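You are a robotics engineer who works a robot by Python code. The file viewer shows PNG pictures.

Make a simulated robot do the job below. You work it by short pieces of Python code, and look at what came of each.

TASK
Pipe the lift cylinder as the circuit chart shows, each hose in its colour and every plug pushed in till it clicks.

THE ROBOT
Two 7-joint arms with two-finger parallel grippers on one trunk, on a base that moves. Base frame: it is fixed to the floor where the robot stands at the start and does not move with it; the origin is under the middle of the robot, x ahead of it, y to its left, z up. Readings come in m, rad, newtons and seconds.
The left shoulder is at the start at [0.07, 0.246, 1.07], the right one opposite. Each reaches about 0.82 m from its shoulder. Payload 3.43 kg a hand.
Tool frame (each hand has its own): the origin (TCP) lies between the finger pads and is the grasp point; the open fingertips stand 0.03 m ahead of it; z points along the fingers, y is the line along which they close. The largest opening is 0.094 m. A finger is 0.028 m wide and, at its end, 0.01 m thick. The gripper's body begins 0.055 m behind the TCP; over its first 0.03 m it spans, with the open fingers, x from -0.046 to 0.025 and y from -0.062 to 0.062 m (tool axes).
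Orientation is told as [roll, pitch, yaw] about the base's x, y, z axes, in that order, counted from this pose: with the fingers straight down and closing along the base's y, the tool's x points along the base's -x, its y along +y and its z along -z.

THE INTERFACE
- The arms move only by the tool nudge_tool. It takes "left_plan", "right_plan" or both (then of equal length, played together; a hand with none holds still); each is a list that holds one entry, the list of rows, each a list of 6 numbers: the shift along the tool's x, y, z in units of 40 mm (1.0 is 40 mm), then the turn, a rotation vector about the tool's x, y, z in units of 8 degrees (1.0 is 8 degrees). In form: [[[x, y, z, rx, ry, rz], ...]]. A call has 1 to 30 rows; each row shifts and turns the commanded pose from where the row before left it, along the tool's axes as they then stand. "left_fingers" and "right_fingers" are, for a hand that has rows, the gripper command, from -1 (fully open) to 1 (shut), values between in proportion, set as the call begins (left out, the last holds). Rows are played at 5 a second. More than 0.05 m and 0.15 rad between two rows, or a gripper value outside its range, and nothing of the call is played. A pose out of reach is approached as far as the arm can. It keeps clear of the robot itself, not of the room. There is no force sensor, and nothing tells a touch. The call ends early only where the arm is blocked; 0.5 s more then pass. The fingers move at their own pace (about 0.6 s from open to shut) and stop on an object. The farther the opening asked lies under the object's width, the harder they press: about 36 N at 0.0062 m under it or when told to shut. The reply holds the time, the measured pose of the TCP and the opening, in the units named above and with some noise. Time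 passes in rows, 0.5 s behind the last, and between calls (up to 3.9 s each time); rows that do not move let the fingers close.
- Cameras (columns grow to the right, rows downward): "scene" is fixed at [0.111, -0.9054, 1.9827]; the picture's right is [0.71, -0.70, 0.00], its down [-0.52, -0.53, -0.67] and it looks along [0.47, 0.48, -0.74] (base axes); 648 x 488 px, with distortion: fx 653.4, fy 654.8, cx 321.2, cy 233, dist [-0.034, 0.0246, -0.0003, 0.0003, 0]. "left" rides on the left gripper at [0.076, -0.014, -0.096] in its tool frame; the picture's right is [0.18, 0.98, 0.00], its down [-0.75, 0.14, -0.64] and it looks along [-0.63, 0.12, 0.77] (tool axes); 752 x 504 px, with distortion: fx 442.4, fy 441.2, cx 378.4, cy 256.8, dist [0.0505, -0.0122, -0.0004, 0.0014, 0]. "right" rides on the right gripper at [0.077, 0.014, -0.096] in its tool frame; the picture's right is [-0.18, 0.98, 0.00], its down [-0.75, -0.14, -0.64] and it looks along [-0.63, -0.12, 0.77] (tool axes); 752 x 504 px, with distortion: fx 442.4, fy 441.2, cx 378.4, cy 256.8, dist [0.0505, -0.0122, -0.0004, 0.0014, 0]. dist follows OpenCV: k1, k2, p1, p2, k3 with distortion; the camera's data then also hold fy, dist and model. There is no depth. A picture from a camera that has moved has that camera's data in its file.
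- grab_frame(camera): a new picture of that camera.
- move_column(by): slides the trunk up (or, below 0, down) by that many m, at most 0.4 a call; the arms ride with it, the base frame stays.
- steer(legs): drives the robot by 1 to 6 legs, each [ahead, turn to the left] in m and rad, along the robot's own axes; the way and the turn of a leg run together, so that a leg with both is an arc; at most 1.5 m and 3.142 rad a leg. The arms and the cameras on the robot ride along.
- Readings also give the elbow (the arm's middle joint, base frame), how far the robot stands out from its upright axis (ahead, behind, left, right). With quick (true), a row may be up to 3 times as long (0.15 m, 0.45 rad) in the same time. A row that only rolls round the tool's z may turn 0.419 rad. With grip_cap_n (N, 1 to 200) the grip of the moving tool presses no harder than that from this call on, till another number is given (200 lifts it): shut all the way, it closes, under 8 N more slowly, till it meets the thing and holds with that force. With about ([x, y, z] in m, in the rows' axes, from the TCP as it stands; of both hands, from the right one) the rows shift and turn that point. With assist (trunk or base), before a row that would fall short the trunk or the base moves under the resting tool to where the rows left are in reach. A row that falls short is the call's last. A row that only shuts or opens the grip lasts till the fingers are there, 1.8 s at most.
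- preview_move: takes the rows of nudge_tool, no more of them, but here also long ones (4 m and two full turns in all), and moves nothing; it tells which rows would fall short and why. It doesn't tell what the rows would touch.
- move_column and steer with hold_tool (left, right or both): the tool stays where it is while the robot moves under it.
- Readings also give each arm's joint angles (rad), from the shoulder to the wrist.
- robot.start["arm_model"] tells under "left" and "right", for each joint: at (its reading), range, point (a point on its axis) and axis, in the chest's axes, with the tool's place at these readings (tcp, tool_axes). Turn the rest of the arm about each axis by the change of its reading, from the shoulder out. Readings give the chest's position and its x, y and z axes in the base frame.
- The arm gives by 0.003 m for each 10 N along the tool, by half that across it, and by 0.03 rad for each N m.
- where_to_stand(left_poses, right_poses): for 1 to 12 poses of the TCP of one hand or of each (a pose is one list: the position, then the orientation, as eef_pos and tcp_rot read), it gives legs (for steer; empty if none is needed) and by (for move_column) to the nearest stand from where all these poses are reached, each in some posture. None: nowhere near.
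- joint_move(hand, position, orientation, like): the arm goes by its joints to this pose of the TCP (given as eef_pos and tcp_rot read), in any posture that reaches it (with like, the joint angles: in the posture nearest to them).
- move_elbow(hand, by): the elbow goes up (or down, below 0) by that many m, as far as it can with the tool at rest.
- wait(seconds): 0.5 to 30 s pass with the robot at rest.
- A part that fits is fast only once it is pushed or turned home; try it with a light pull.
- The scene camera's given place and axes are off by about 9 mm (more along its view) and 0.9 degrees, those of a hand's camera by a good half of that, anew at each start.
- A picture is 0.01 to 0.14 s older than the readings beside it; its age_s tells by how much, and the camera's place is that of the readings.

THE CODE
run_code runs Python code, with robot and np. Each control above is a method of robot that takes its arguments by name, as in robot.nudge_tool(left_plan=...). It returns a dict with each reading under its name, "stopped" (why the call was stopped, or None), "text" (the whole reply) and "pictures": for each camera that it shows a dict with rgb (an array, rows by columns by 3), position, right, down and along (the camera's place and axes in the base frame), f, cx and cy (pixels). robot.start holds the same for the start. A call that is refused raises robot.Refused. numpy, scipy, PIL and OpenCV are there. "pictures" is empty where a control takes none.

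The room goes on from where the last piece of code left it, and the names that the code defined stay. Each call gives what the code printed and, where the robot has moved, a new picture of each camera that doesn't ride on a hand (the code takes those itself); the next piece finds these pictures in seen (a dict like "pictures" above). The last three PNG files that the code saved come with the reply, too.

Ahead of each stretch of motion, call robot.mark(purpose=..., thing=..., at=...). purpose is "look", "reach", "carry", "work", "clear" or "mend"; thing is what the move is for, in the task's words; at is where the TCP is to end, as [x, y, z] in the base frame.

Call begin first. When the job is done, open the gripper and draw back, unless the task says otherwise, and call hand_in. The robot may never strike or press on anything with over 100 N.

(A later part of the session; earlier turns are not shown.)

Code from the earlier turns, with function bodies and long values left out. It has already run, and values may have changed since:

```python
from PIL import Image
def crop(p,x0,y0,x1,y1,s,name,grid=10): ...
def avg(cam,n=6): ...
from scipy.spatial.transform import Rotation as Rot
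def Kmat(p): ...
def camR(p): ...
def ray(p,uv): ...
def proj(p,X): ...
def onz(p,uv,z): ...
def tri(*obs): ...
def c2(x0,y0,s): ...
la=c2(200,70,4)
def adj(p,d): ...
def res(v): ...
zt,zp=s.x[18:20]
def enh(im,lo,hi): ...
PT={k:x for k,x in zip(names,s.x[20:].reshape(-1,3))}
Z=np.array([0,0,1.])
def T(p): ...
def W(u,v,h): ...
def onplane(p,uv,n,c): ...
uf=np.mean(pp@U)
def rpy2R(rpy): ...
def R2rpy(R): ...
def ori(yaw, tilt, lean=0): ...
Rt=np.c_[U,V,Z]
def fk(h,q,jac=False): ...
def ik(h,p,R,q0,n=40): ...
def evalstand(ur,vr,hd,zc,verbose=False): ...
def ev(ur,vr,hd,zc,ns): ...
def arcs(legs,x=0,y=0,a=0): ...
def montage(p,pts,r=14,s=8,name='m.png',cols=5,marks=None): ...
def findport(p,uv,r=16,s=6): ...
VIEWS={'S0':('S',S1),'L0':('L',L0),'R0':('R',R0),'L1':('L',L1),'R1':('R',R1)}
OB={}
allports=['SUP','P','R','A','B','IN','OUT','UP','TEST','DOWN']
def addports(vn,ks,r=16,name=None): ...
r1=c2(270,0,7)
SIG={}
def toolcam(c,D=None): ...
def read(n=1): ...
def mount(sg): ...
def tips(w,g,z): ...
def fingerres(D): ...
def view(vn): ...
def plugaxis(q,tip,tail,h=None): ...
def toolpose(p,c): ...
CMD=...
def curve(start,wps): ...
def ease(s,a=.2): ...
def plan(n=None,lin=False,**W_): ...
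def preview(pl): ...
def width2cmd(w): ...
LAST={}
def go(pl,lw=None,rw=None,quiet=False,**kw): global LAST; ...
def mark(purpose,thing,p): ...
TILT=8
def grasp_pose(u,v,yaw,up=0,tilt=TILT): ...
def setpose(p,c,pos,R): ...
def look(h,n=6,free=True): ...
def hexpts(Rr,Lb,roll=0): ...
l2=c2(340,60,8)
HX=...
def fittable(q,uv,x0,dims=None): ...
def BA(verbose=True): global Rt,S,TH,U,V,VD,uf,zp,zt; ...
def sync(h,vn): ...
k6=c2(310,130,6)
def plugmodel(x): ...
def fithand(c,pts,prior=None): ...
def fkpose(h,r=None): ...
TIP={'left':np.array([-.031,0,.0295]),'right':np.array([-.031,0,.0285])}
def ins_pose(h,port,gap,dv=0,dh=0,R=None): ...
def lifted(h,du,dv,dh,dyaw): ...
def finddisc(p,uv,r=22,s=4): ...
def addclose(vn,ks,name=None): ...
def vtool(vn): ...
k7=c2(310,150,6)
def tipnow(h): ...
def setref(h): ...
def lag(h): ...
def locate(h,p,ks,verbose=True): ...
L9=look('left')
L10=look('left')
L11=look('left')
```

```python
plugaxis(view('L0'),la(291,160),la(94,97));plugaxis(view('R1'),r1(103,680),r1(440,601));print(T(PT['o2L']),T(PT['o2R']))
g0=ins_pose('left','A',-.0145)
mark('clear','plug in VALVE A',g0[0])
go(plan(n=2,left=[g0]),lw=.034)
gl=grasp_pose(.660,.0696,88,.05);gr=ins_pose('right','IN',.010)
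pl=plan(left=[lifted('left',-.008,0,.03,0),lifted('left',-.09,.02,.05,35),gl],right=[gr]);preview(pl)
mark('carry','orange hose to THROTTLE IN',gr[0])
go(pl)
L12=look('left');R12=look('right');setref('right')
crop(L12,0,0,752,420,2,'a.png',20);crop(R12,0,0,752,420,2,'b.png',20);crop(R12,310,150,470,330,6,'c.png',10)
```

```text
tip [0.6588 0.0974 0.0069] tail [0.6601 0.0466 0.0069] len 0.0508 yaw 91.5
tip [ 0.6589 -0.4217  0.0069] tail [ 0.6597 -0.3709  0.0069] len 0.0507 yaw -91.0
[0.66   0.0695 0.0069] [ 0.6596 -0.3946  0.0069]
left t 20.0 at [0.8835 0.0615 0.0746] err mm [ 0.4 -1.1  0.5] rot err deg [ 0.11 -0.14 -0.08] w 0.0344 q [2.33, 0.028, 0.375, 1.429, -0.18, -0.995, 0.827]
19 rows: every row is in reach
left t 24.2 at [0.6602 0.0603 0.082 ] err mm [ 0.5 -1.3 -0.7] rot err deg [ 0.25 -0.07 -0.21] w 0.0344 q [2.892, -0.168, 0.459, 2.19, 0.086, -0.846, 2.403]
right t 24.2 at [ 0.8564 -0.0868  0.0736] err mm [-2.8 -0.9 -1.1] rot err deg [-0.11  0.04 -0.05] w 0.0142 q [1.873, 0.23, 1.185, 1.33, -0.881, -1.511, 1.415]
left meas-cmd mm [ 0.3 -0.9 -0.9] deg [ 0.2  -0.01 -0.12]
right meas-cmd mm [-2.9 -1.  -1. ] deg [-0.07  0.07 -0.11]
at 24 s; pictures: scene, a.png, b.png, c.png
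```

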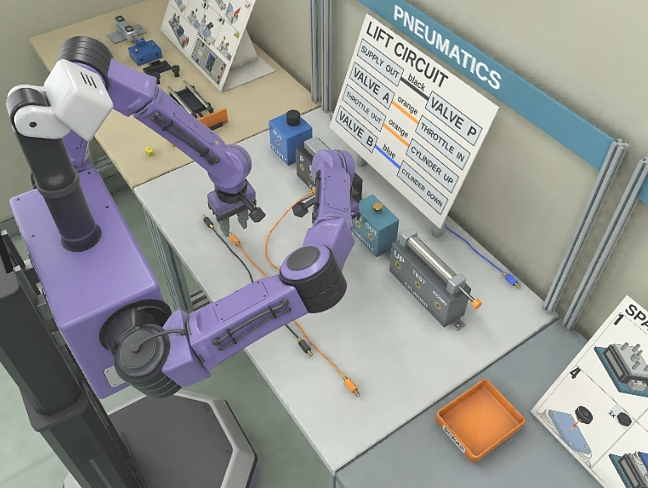

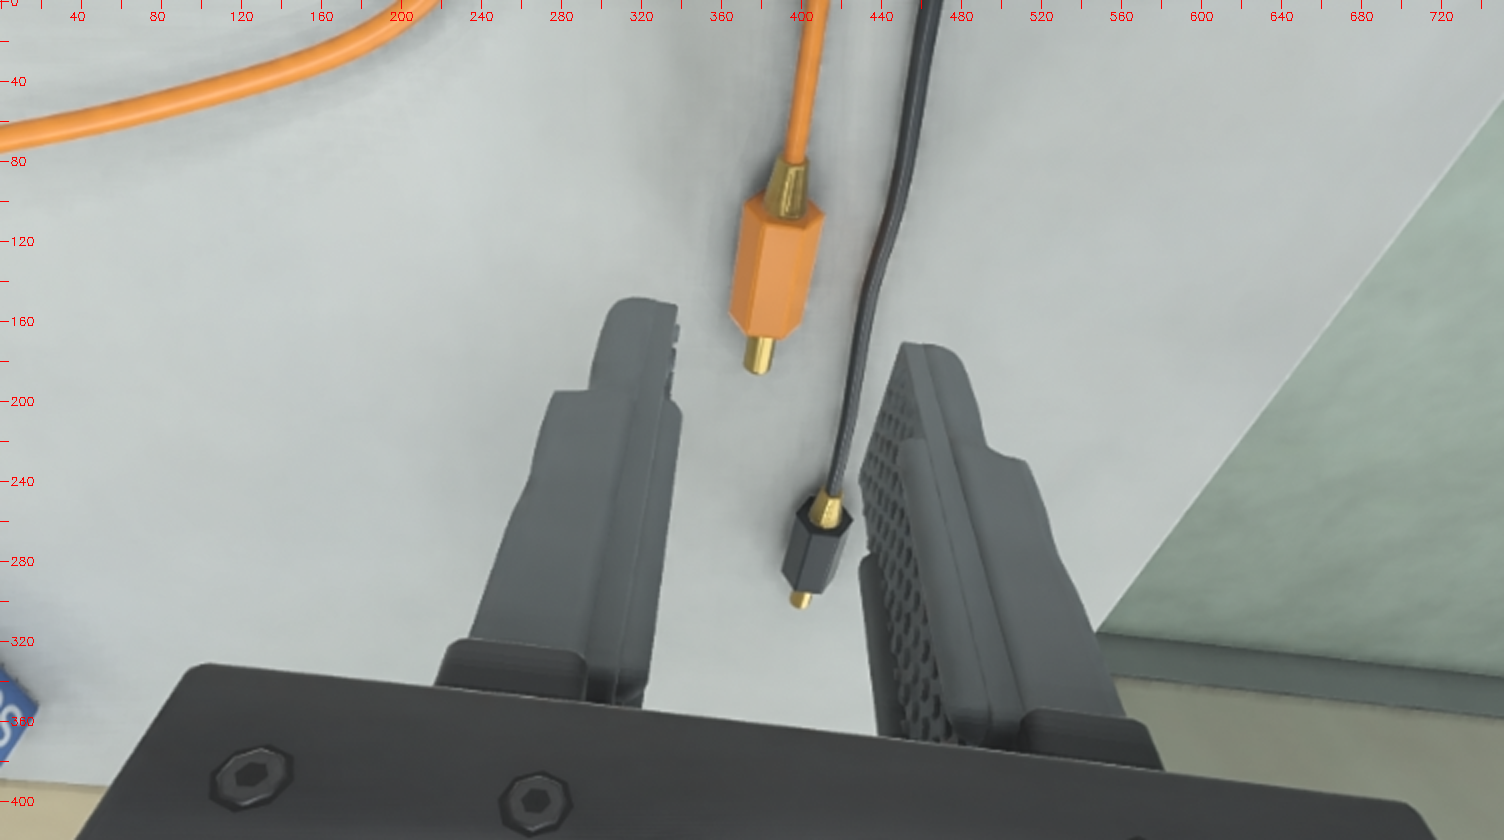

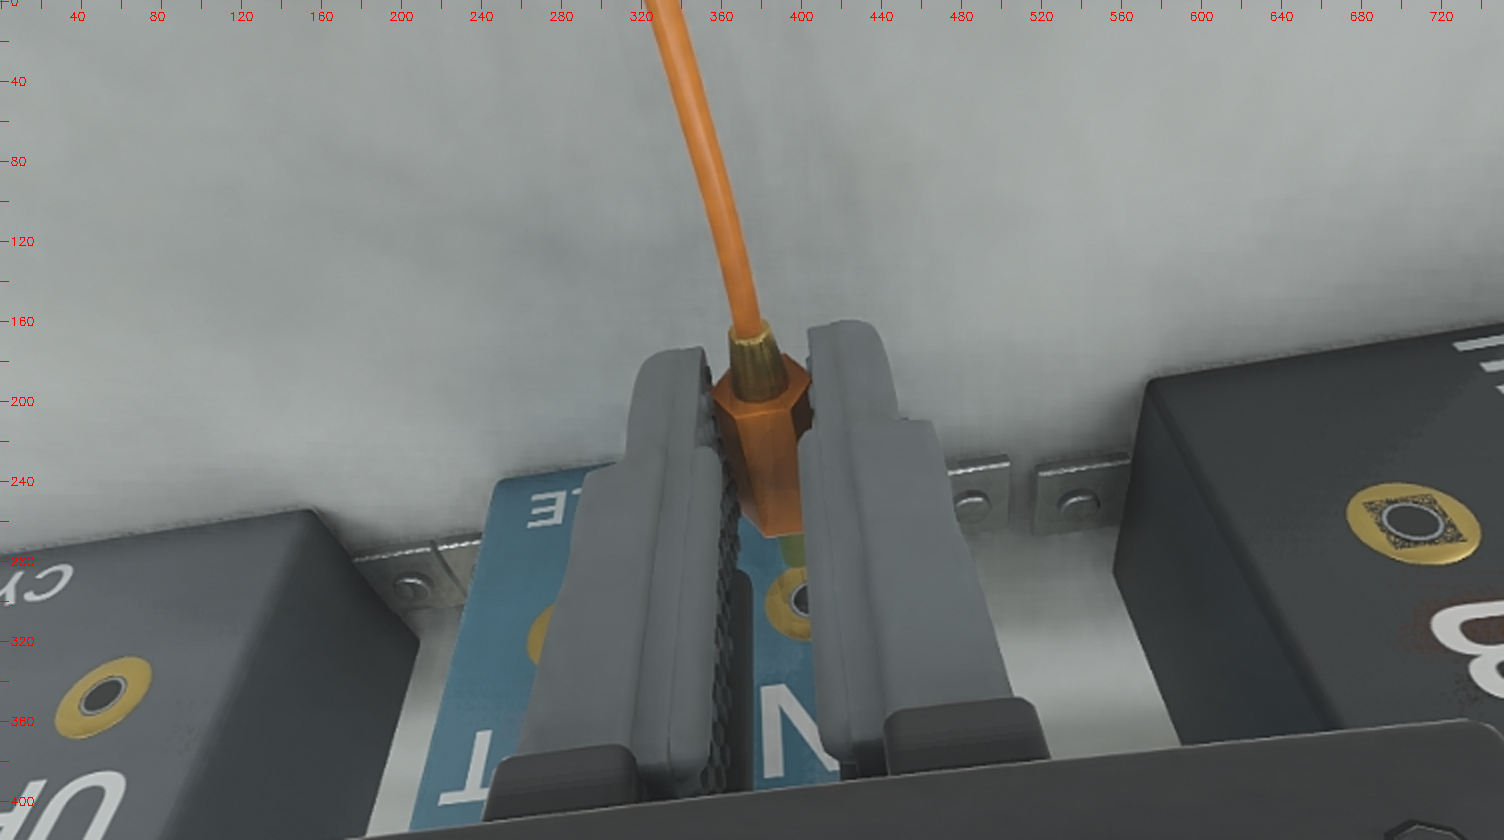

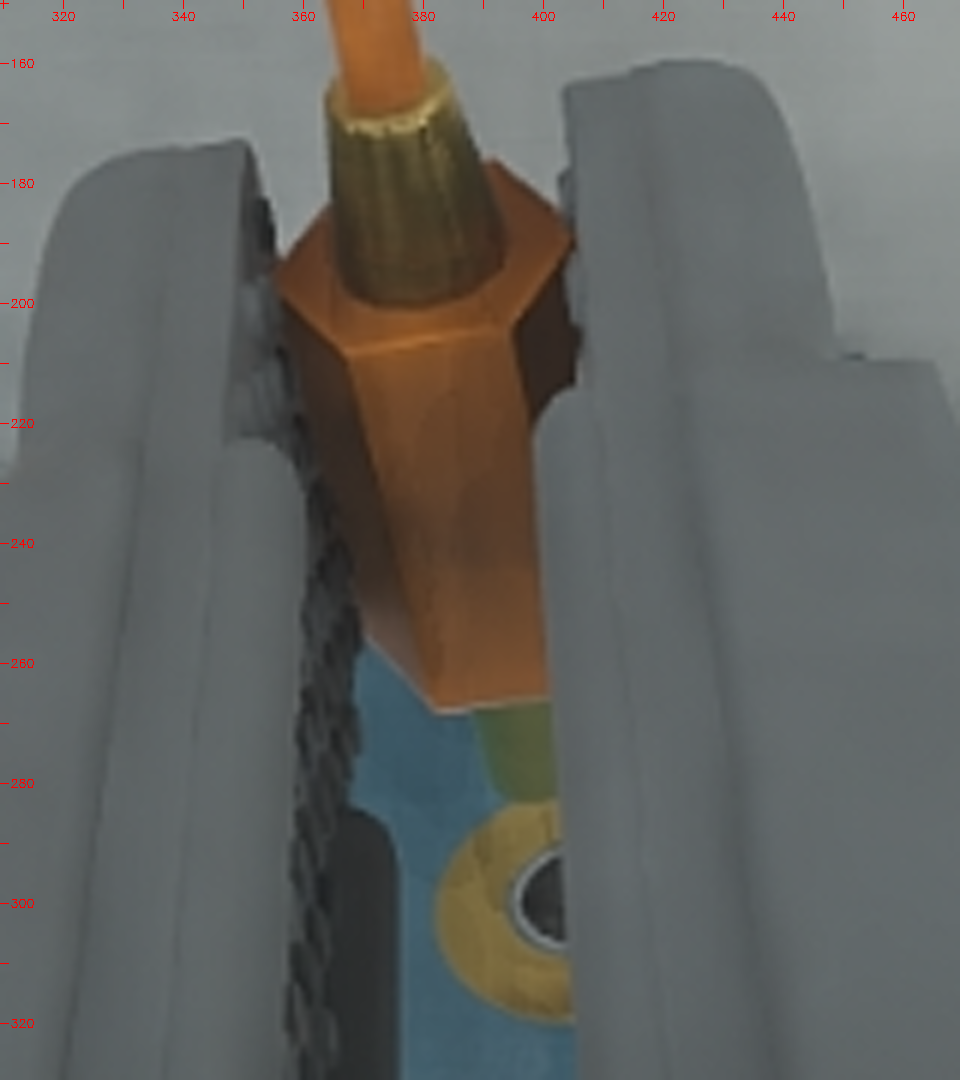

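```python
VIEWS['R12']=('R',R12)
for k,uv in(('B',(706.5,261)),('UP',(51.5,347))):
    u=finddisc(R12,uv);print(k,u,proj(view('R12'),PT[k]));OB[('R12',k)]=u;SIG[('R12',k)]=.4
BA(False)
for k in allports:print(k,T(PT[k]),end='; ')
print()
tp,tR=locate('right',R12,['B','UP']);print(T(PT['IN']),np.degrees(Rot.from_matrix(tR@ori(0,TILT).T).as_rotvec()@Rt))
fithand('R',{0:k7(273,272),1:k7(349,356),2:k7(510,335),3:k7(578,238),5:k7(438,714)})
print(proj(view('R12'),PT['IN']))
print('fk',T(fkpose('right')[0]),'cam',T(tp),'cmd',T(CMD['right'][0]))
```

```text
B [705.9717 260.1514] [705.0476 262.5246]
UP [ 50.8864 347.3036] [ 52.9207 349.0641]
cost 20.7 zt,zp,uf [0.8203 0.8703 0.9039] -9.77 sd [0.0008 0.0007 0.0016 0.0005]
S [ 0.0013  0.0046 -0.0119 -0.014  -0.0037  0.0005] sd [0.0042 0.0045 0.0033 0.0029 0.0027 0.0025]
L [-0.0016 -0.002  -0.003  -0.0028 -0.0101  0.0022] sd [0.0004 0.0004 0.0007 0.0021 0.002  0.0016]
R [-0.0032 -0.0031  0.0044  0.0145  0.0075  0.0007] sd [0.0004 0.0004 0.0006 0.0019 0.0018 0.0014]
finger res [-0.2 -0.2  0.2 -0.1 -1.   0.6  0.8  0.1 -1.4  0.4  0.1  0.1 -0.6 -0.2  0.9 -0.2 -0.1]
SUP [0.9039 0.2647 0.0499]; P [0.9039 0.1506 0.0499]; R [0.9039 0.1068 0.0499]; A [0.9039 0.0627 0.0499]; B [0.9039 0.019  0.0499]; IN [ 0.9039 -0.0859  0.0499]; OUT [ 0.9039 -0.1338  0.0499]; UP [ 0.9039 -0.2338  0.0499]; TEST [ 0.9039 -0.2998  0.0499]; DOWN [ 0.9039 -0.3657  0.0499]; 
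right seen ['B', 'UP'] tip [ 0.8918 -0.0868  0.0492] depth mm -12.0 e mm [0.2 0.6 0.4]
[ 0.9039 -0.0859  0.0499] [-0.0674  0.0539 -0.0967]
R centre [-0.0043  0.      0.0258] pitch,yaw,roll [-2.1 -0.2  1.8] sd [0.0008 0.0002 0.0011 0.0157 0.0079 0.0181] res 2.0 tip [-0.0312 -0.0001  0.0286]
[406.652  298.9459]
fk [ 0.856  -0.0862  0.0741] cam [ 0.857  -0.0867  0.0739] cmd [ 0.8592 -0.0858  0.0747]
at 24 s; pictures: none, as the robot has not moved
```

```python
TIP['right']=np.array([-.0312,0,.0288]);CMD['right']=(tp,tR);setref('right')
mark('work','orange plug into THROTTLE IN',ins_pose('right','IN',-.0145)[0])
go(plan(n=4,right=[ins_pose('right','IN',.004),ins_pose('right','IN',-.007)]));lag('right')
R13=look('right');tp,tR=locate('right',R13,['B','UP']);crop(R13,310,150,470,330,5,'a.png',10)
d=T(tp+tR@TIP['right'])[0]-uf
if d>.004:
    go(plan(n=4,right=[ins_pose('right','IN',-.022)]));lag('right')
    R14=look('right');locate('right',R14,['B','UP']);crop(R14,310,150,470,330,5,'b.png',10)
```

```text
right t 25.6 at [ 0.8755 -0.0869  0.0737] err mm [-0.5 -1.  -0.5] rot err deg [-0.11 -0.02  0.24] w 0.0142 q [1.847, 0.182, 1.187, 1.213, -0.86, -1.527, 1.349]
right tip cmd [ 0.9109 -0.0859  0.0499] depth mm 7.0 fk lag mm [ 0.6 -0.2 -0.7]
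right meas-cmd mm [-0.2 -0.9 -0.5] deg [-0.11  0.01  0.21]
right seen ['B', 'UP'] tip [ 0.9119 -0.0855  0.0489] depth mm 8.0 e mm [1.2 0.2 1.1]
right t 26.9 at [ 0.885  -0.0858  0.0742] err mm [-6.  0.  0.] rot err deg [-0.34  0.95  0.15] w 0.0142 q [1.826, 0.14, 1.189, 1.121, -0.826, -1.557, 1.309]
right tip cmd [ 0.9259 -0.0859  0.0499] depth mm 22.0 fk lag mm [-4.2  1.6 -1.9]
right meas-cmd mm [-6.2 -0.1  0.1] deg [-0.32  0.89  0.16]
right seen ['B', 'UP'] tip [ 0.9204 -0.085   0.0489] depth mm 16.6 e mm [1.  0.1 1.1]
at 27 s; pictures: scene, a.png, b.png
```

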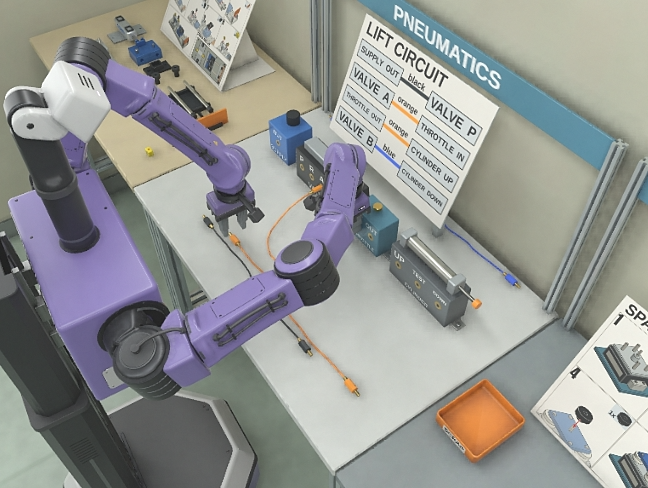

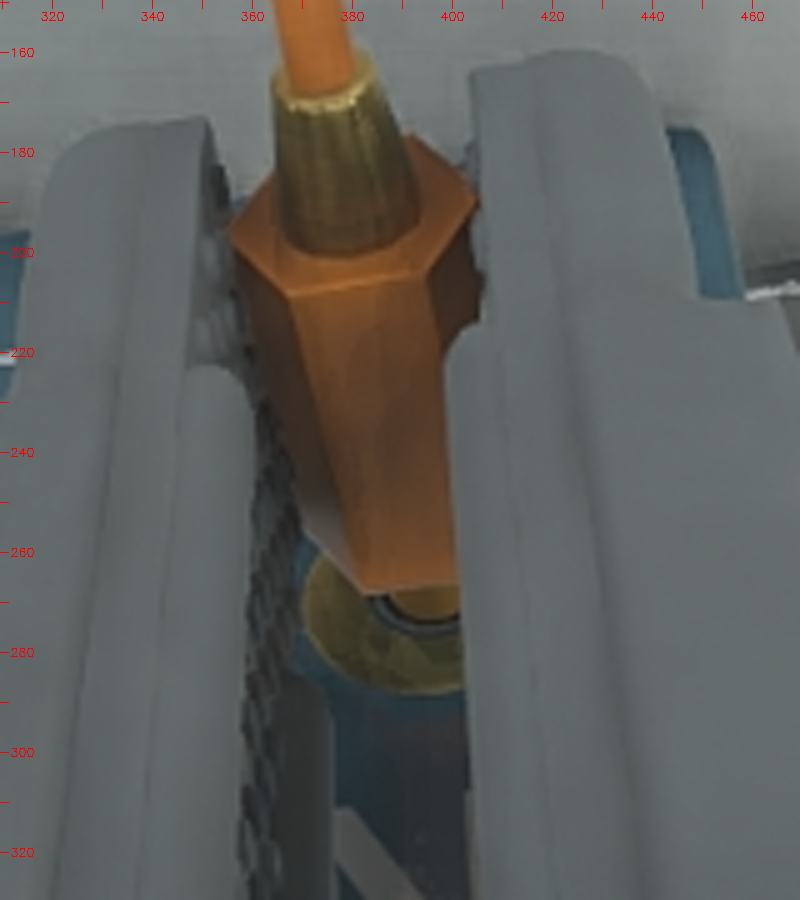

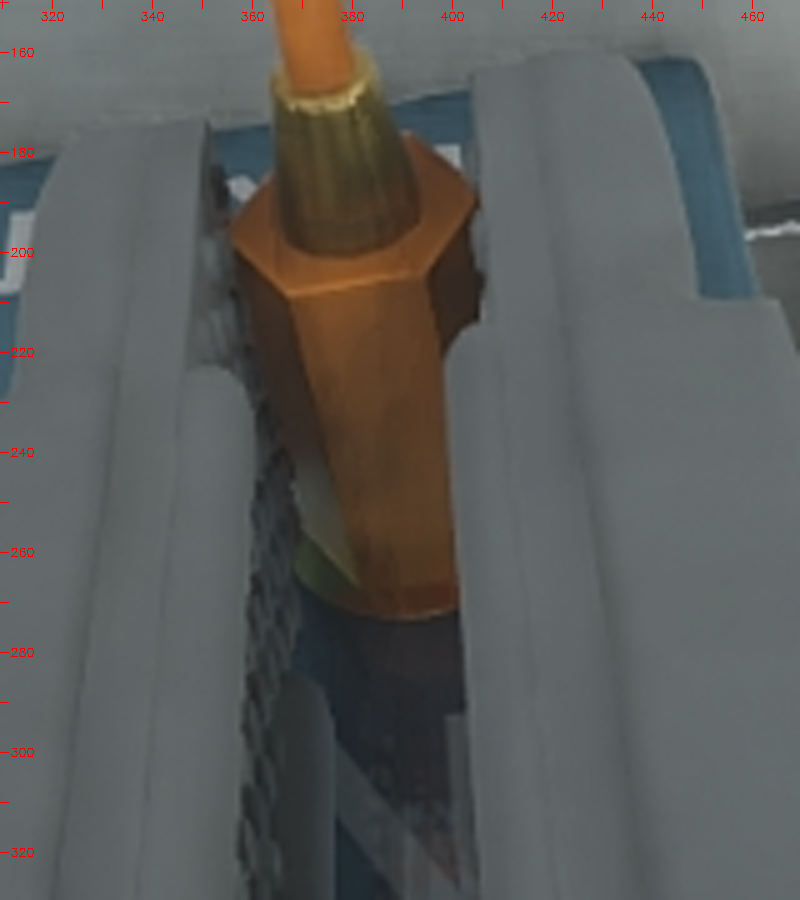

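```python
pl=plan(n=2,right=[ins_pose('right','IN',-.025)]);go(pl);lag('right')
R15=look('right');locate('right',R15,['B','UP'])
mark('work','light pull on plug in THROTTLE IN',ins_pose('right','IN',-.0125)[0])
go(plan(n=3,right=[ins_pose('right','IN',-.0125)]));lag('right')
R16=look('right');locate('right',R16,['B','UP']);crop(R16,310,150,470,330,5,'b.png',10)
crop(L12,340,60,470,200,8,'a.png',10)
```

```text
right t 27.5 at [ 0.8852 -0.0858  0.0744] err mm [-8.8  0.1  0.2] rot err deg [-0.29  1.24  0.22] w 0.0142 q [1.822, 0.133, 1.187, 1.103, -0.815, -1.566, 1.302]
right tip cmd [ 0.9289 -0.0859  0.0499] depth mm 25.0 fk lag mm [-5.8  0.7 -2.8]
right meas-cmd mm [-9.2 -0.2  0.6] deg [-0.29  1.29  0.25]
right seen ['B', 'UP'] tip [ 0.9203 -0.0852  0.049 ] depth mm 16.5 e mm [0.9 0.1 1.4]
right t 28.5 at [ 0.8846 -0.0858  0.0738] err mm [ 3.1  0.1 -0.4] rot err deg [-0.34  0.09  0.21] w 0.0142 q [1.836, 0.166, 1.197, 1.168, -0.855, -1.546, 1.337]
right tip cmd [ 0.9164 -0.0859  0.0499] depth mm 12.5 fk lag mm [ 2.3 -0.8  1.6]
right meas-cmd mm [ 2.9  0.5 -0.2] deg [-0.33  0.09  0.19]
right seen ['B', 'UP'] tip [ 0.9205 -0.085   0.049 ] depth mm 16.6 e mm [0.6 0.2 1.3]
at 28 s; pictures: scene, b.png, a.png
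```

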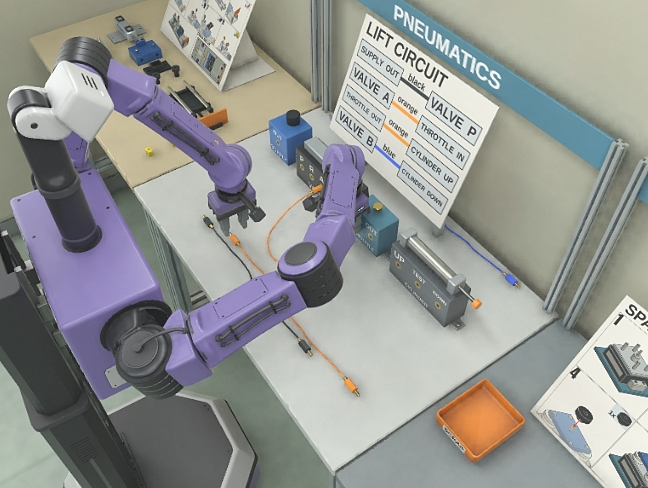

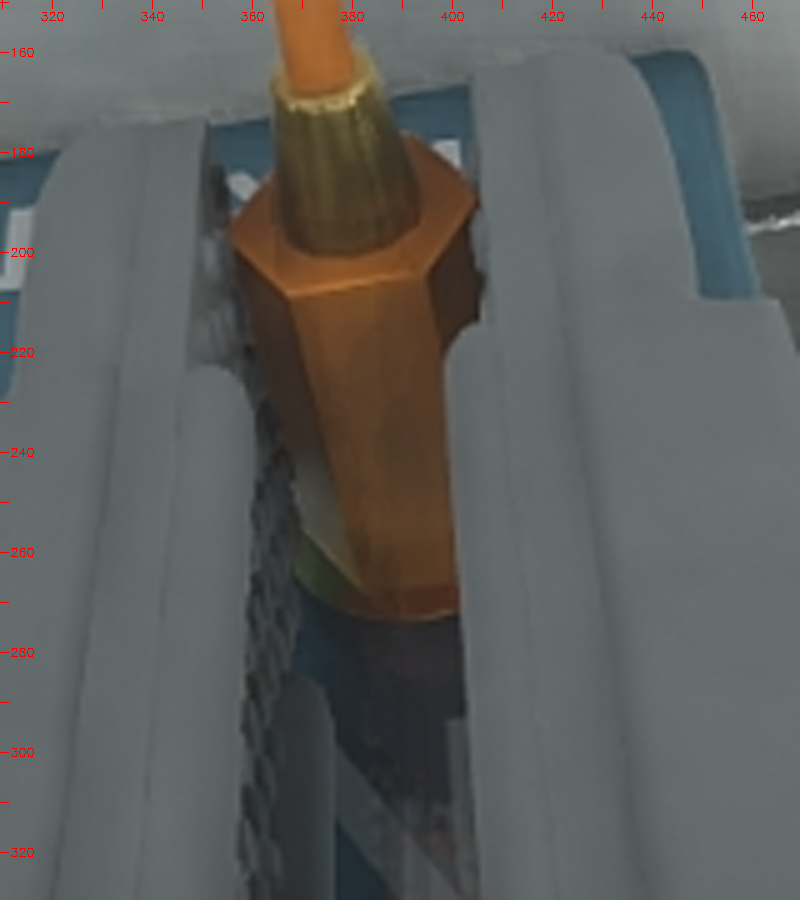

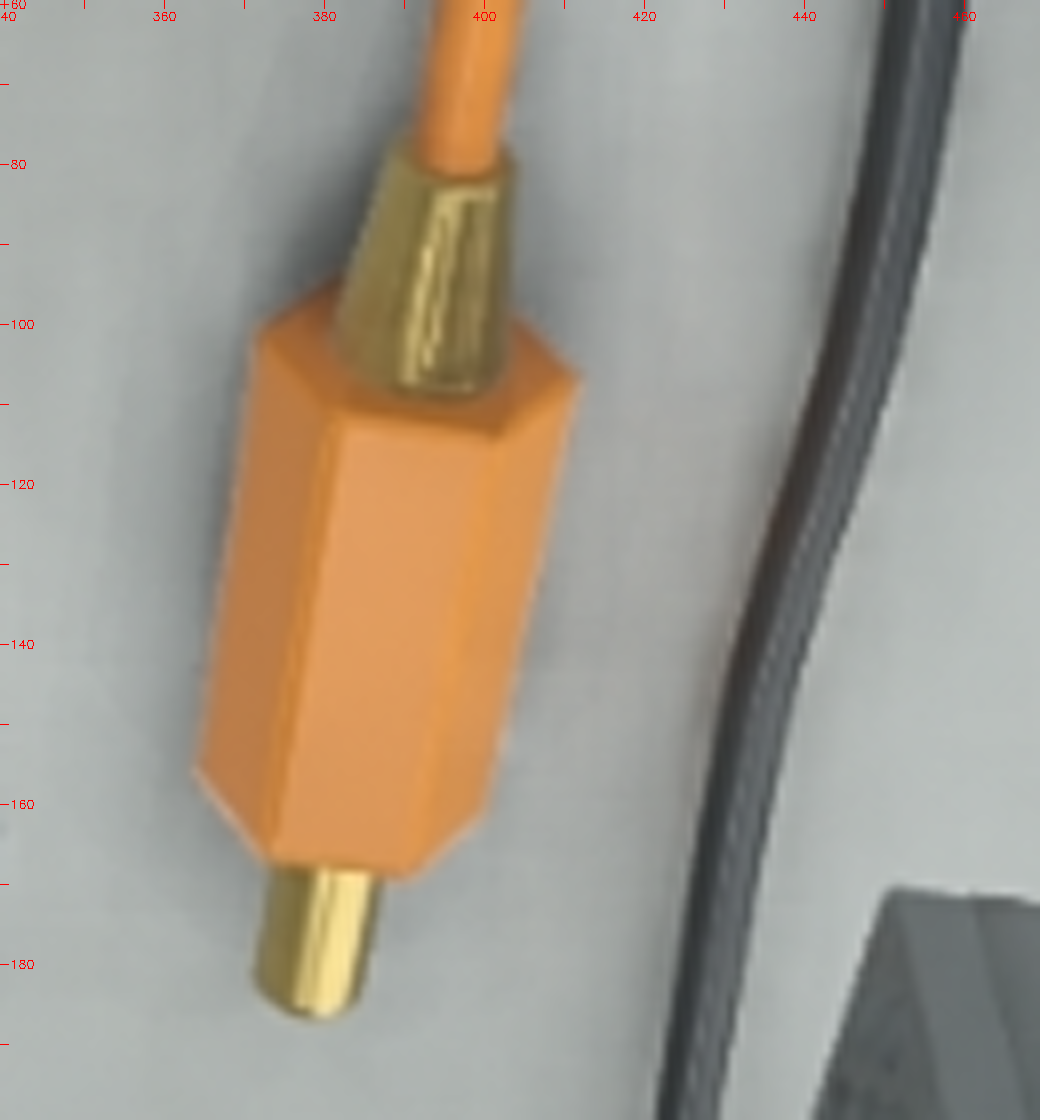

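```python
VIEWS['L12']=('L',L12)
HX['L12']=np.array([l2(*p) for p in[(257,340),(335,418),(492,437),(583,375),(195,770),(268,860),(413,880),(487,815)]])
x,e=fittable(view('L12'),HX['L12'],np.r_[T(PT['o2L'])[:2],1.6]);print(x,np.degrees(x[2]),e);xo2L=x
for p in[(868,100),(835,300),(790,450),(735,650),(700,820),(675,980)]:print('black near edge',T(onz(view('L12'),l2(*p),zt+.002)))
g0=ins_pose('right','IN',-.0158)
mark('clear','plug in THROTTLE IN',g0[0])
go(plan(n=2,right=[g0]),rw=.034)
gr=grasp_pose(.6596,-.3946,-91,.05)
pl=plan(right=[lifted('right',-.008,0,.03,0),lifted('right',-.09,-.12,.055,-40),gr]);preview(pl)
mark('reach','second orange hose plug',gr[0])
go(pl)
R17=look('right');crop(R17,0,0,752,420,2,'b.png',20);crop(R17,345,60,435,200,8,'c.png')
```

```text
[0.6606 0.0691 1.574  0.0079 0.0258] 90.18571621583469 0.947471593935262
black near edge [0.6414 0.043  0.002 ]
black near edge [0.6405 0.0529 0.002 ]
black near edge [0.6407 0.0612 0.002 ]
black near edge [0.6408 0.0731 0.002 ]
black near edge [0.6402 0.0842 0.002 ]
black near edge [0.6392 0.0954 0.002 ]
right t 29.0 at [ 0.8853 -0.0852  0.0751] err mm [0.5 0.7 0.9] rot err deg [ 0.06 -0.08  0.03] w 0.0346 q [1.836, 0.166, 1.199, 1.166, -0.857, -1.538, 1.332]
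19 rows: every row is in reach
right t 33.2 at [ 0.662  -0.388   0.0836] err mm [ 2.3 -1.5  0.9] rot err deg [ 0.14 -0.4   0.32] w 0.0346 q [2.695, 1.237, 0.429, 2.222, -0.925, -1.74, 2.845]
right meas-cmd mm [ 2.1 -0.6  1.1] deg [ 0.14 -0.44  0.33]
at 33 s; pictures: scene, b.png, c.png
```

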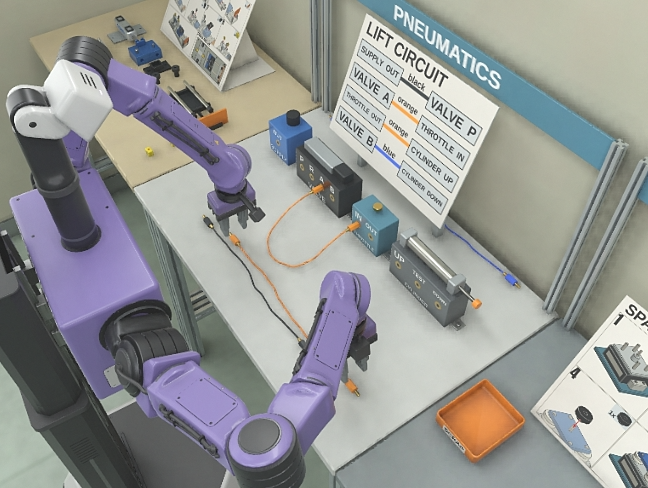

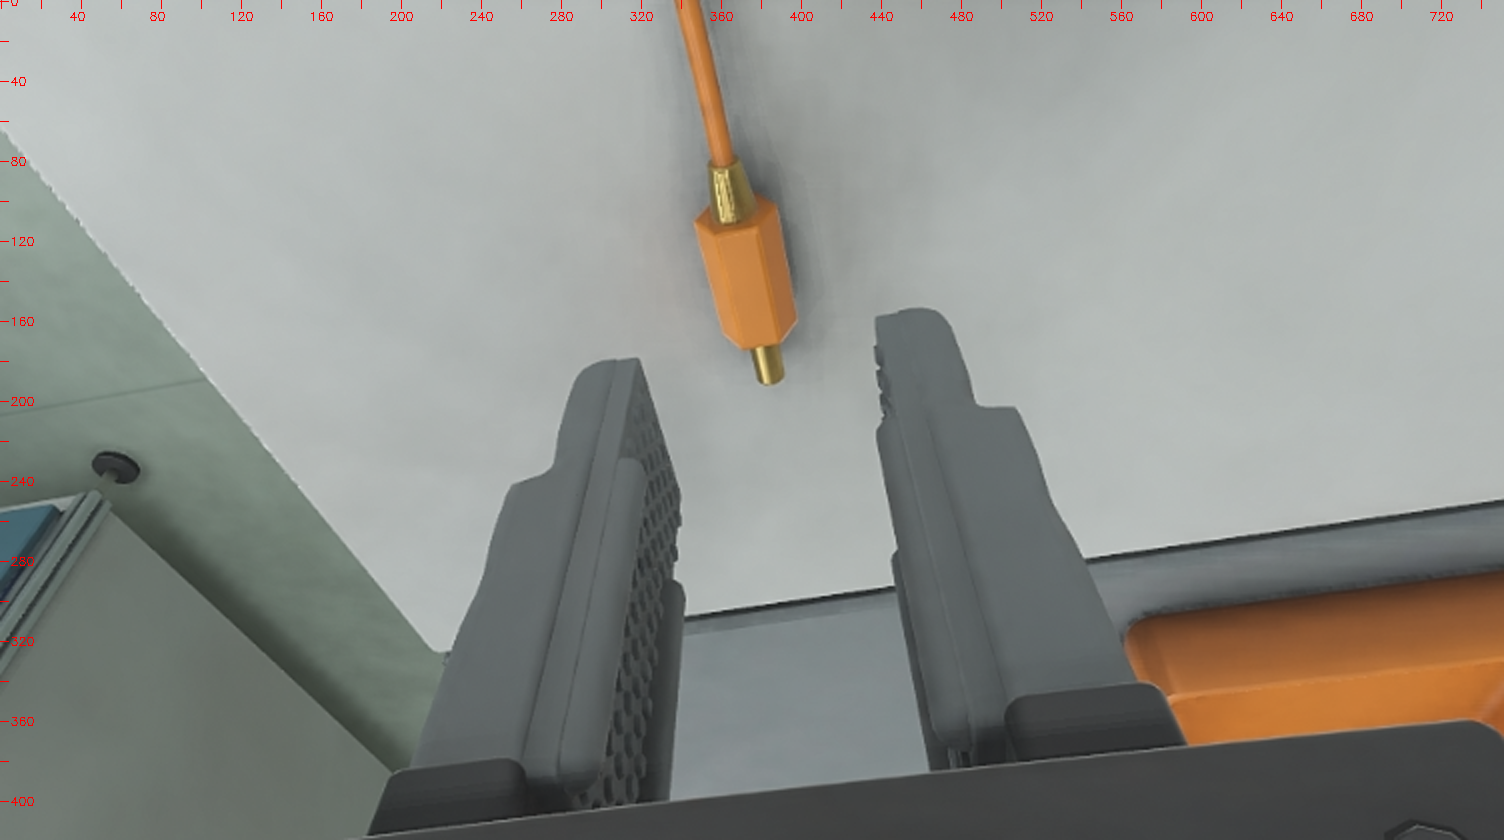

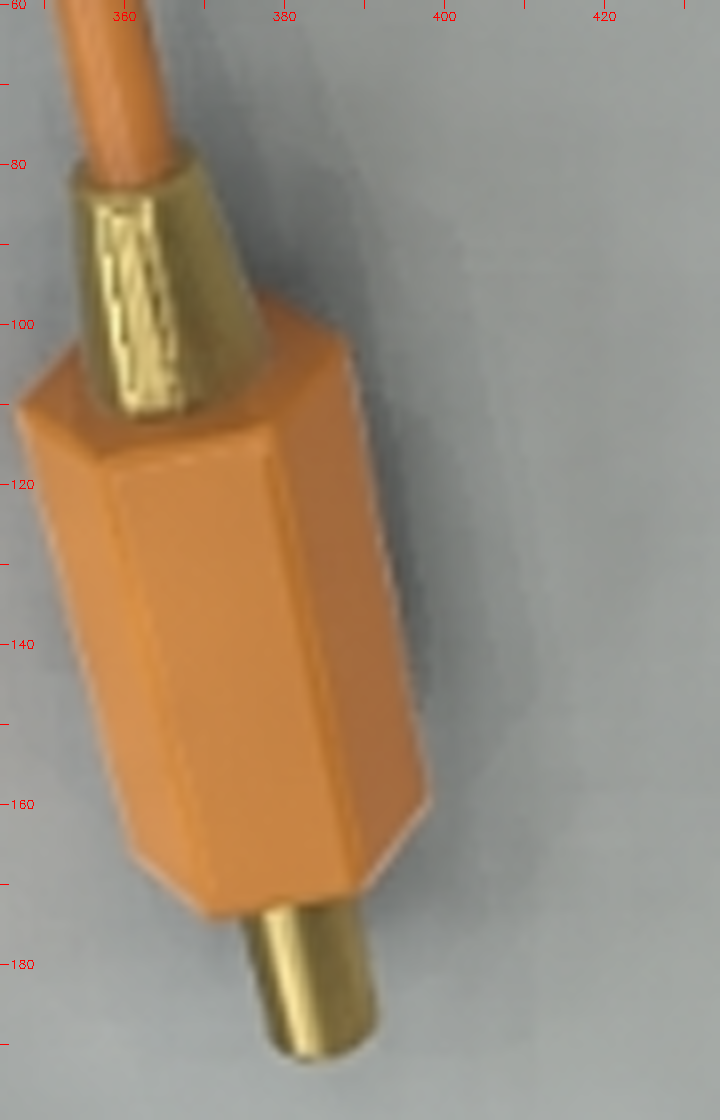

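```python
VIEWS['R17']=('R',R17);r3=c2(345,60,8)
HX['R17']=np.array([r3(*p) for p in[(17,405),(100,459),(270,438),(350,342),(132,848),(206,919),(362,895),(431,800)]])
xr,e=fittable(view('R17'),HX['R17'],np.r_[T(PT['o2R'])[:2],-1.6]);print(xr,np.degrees(xr[2]),e)
xl,e=fittable(view('L12'),HX['L12'],np.r_[T(PT['o2L'])[:2],1.6]);print(xl)
sync('left','L12');sync('right','R17')
gl=grasp_pose(xl[0]+.0015,xl[1],np.degrees(xl[2]),-.0015);gr=grasp_pose(xr[0],xr[1],np.degrees(xr[2]),-.0005)
pl=plan(n=5,left=[(gl[0]+.025*Z,gl[1]),gl],right=[(gr[0]+.025*Z,gr[1]),gr]);preview(pl)
mark('reach','second orange hose plugs',gl[0])
go(pl,lw=.0225)
L18=look('left');R18=look('right')
for h in CMD:print(h,T(CMD[h][0]),T(fkpose(h)[0]))
crop(L18,310,130,500,310,6,'a.png',10);crop(R18,310,130,470,310,6,'b.png',10)
```

```text
[ 0.6592 -0.3943 -1.5817  0.008   0.0259] -90.62218004264432 0.7254036500670225
[0.6606 0.0691 1.574  0.0079 0.0258]
5 rows: every row is in reach
left t 34.6 at [0.6623 0.0607 0.0325] err mm [ 0.1 -0.3  1.3] rot err deg [-0.03 -0.23  0.11] w 0.0226 q [2.74, -0.208, 0.438, 2.182, -0.031, -0.684, 2.468]
right t 34.6 at [ 0.6589 -0.3872  0.0323] err mm [-0.4 -1.   0.1] rot err deg [-0.02  0.4   0.01] w 0.0346 q [2.538, 1.236, 0.429, 2.224, -1.086, -1.613, 2.833]
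left meas-cmd mm [-0.5  0.3  0.3] deg [-0.06 -0.18  0.05]
right meas-cmd mm [-0.6 -0.7  0.6] deg [ 0.03  0.34 -0.05]
left [0.6622 0.0611 0.0312] [0.661  0.0625 0.032 ]
right [ 0.6593 -0.3862  0.0322] [ 0.6572 -0.3862  0.031 ]
at 35 s; pictures: scene, a.png, b.png
```

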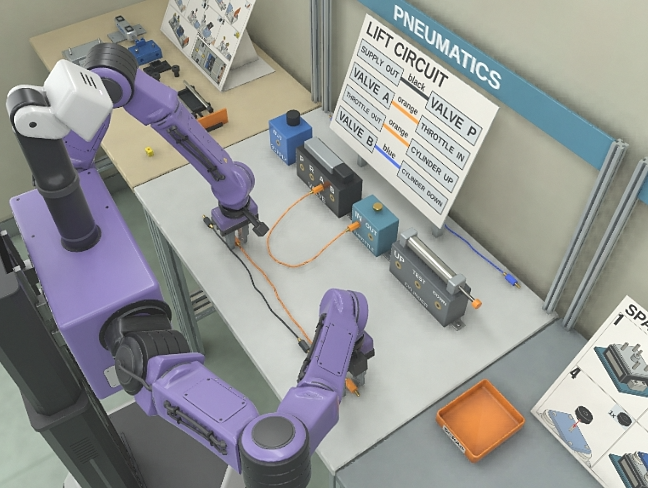

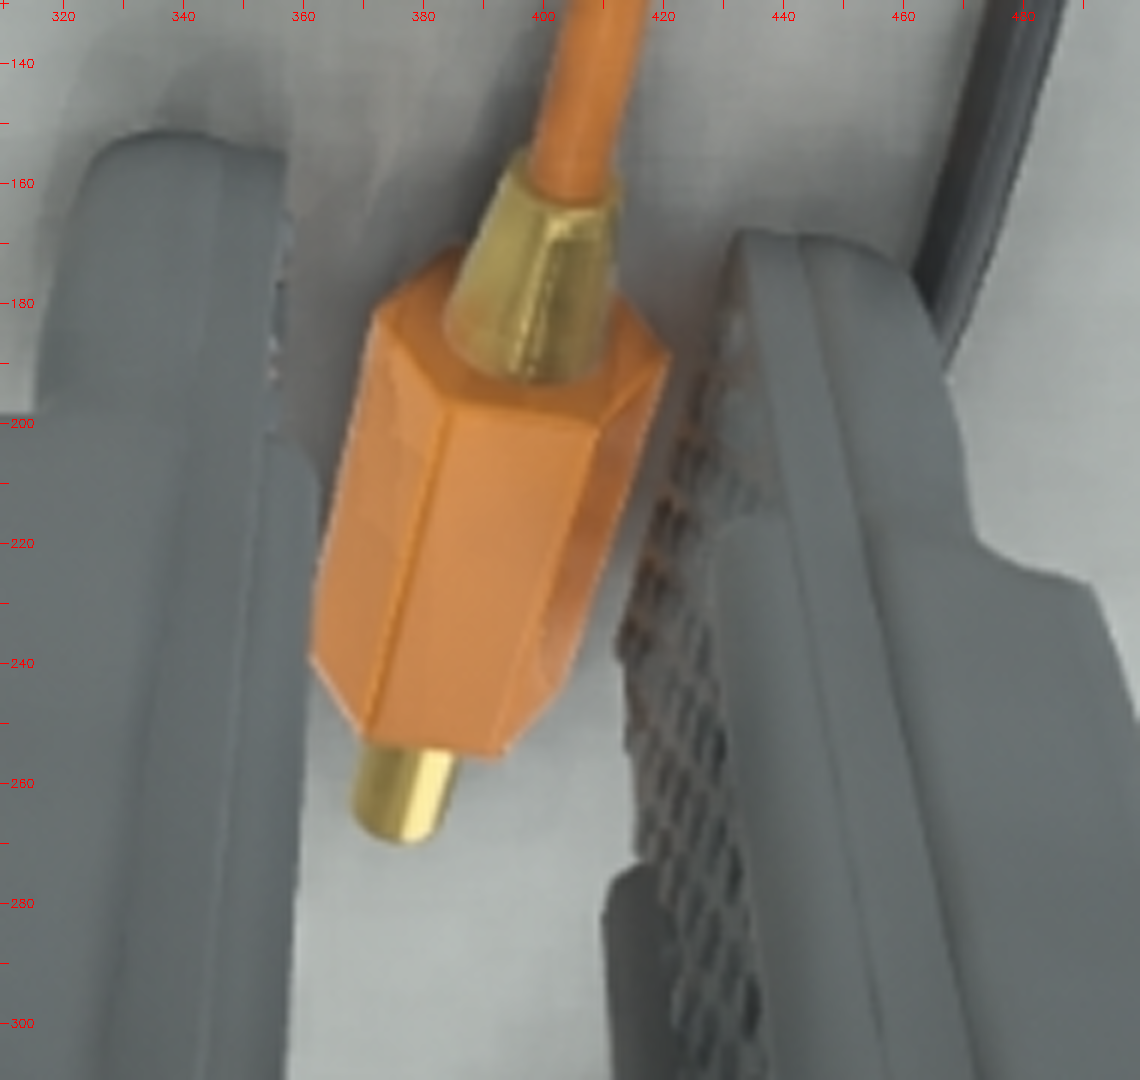

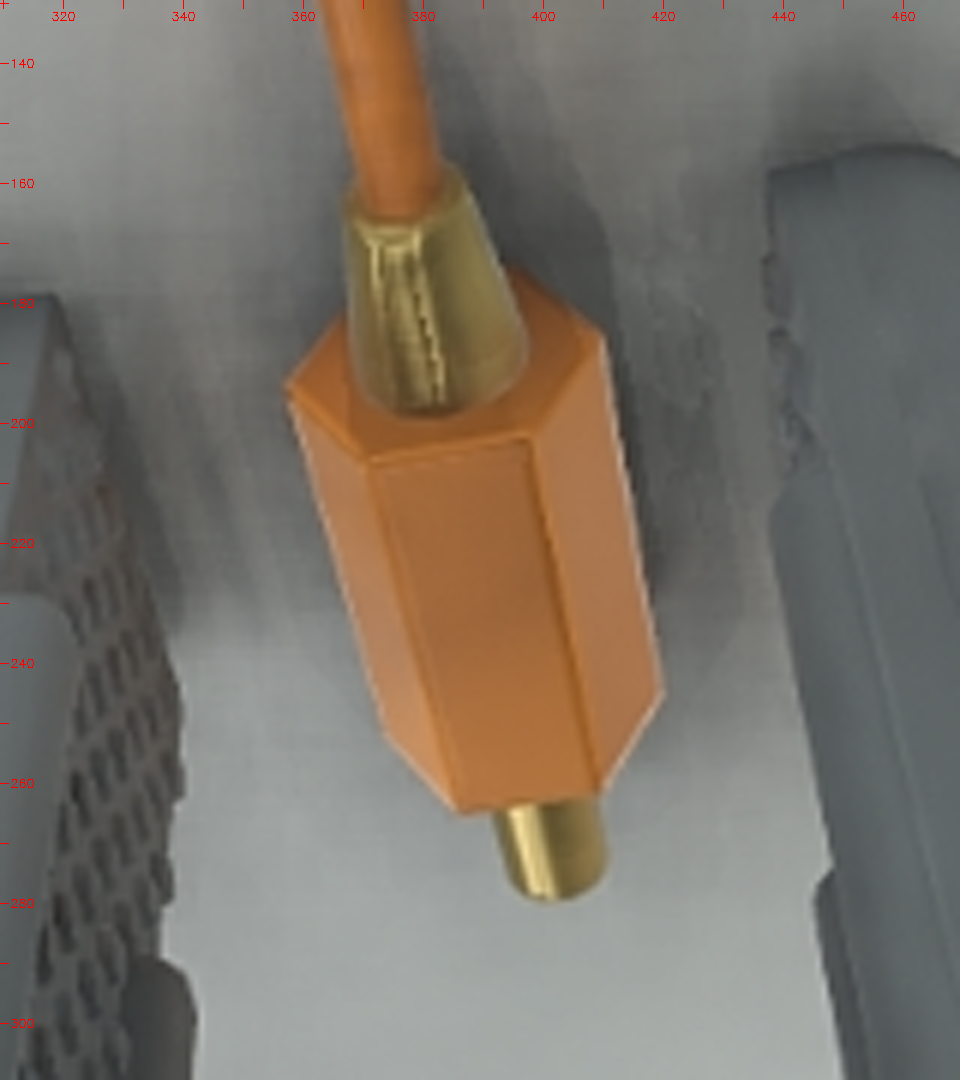

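```python
HX['L18']=np.array([k6(*p) for p in[(375,318),(446,410),(600,424),(671,357),(312,660),(367,741),(502,758),(565,688)]])
HX['R18']=np.array([k6(*p) for p in[(286,385),(366,463),(532,437),(604,335),(388,737),(456,815),(600,795),(665,692)]])
fithand('L',dict(enumerate(HX['L18'])));fithand('R',dict(enumerate(HX['R18'])))
go(plan(n=2,left=[CMD['left']],right=[CMD['right']]),lw=0,rw=0)
TIP['left']=np.array([-.0308,0,.0285]);TIP['right']=np.array([-.0302,0,.0282])
gl=ins_pose('left','OUT',.012);gr=ins_pose('right','UP',.05,dv=-.125,dh=.005)
pl=plan(left=[lifted('left',.008,-.012,.04,-5),(W(.76,-.06,.105),ori(40,TILT)),gl],right=[lifted('right',.008,.006,.04,5),(W(.755,-.365,.095),ori(-40,TILT)),gr]);preview(pl)
if LAST['left_width']>.012 and LAST['right_width']>.012:
    mark('carry','second orange hose to THROTTLE OUT',gl[0])
    go(pl)
    L19=look('left');R19=look('right')
    crop(L19,0,0,752,420,2,'a.png',20);crop(R19,0,0,752,420,2,'b.png',20)
    Image.fromarray(np.hstack([crop(L19,310,150,470,330,6,None,10),crop(R19,310,150,470,330,6,None,10)])).save('c.png')
```

```text
L centre [-0.0045  0.0013  0.0266] pitch,yaw,roll [-0.9  0.3 -1.2] sd [0.0007 0.0002 0.001  0.0107 0.0053 0.0133] res 3.3 tip [-0.0313  0.0015  0.0299]
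R centre [-0.0028  0.0012  0.0251] pitch,yaw,roll [-0.3  0.3  0.3] sd [0.0007 0.0001 0.0009 0.0102 0.0049 0.0124] res 3.0 tip [-0.0296  0.0013  0.0287]
left t 35.3 at [0.6611 0.062  0.0324] err mm [-1.1  1.   1.2] rot err deg [-0.03 -0.23  0.11] w 0.0147 q [2.742, -0.208, 0.438, 2.185, -0.031, -0.681, 2.468]
right t 35.3 at [ 0.6589 -0.3872  0.0321] err mm [-0.4 -0.9 -0.1] rot err deg [-0.02  0.4   0.01] w 0.0145 q [2.538, 1.236, 0.429, 2.224, -1.087, -1.611, 2.831]
15 rows: every row is in reach
left t 39.0 at [ 0.8576 -0.1326  0.0733] err mm [ 0.2  1.3 -0.6] rot err deg [ 0.   -0.14  0.02] w 0.0146 q [2.068, -0.251, 0.74, 1.002, -0.33, -1.307, 1.299]
right t 39.0 at [ 0.8204 -0.3574  0.0761] err mm [ 0.4  1.4 -2.6] rot err deg [-0.11  0.32 -0.11] w 0.0145 q [2.094, 0.923, 0.937, 1.674, -0.934, -1.464, 1.007]
left meas-cmd mm [-0.2  1.3 -0.7] deg [ 0.03 -0.1   0.02]
right meas-cmd mm [ 0.4  1.1 -2.2] deg [-0.1   0.35 -0.15]
at 39 s; pictures: scene, a.png, b.png, c.png
```

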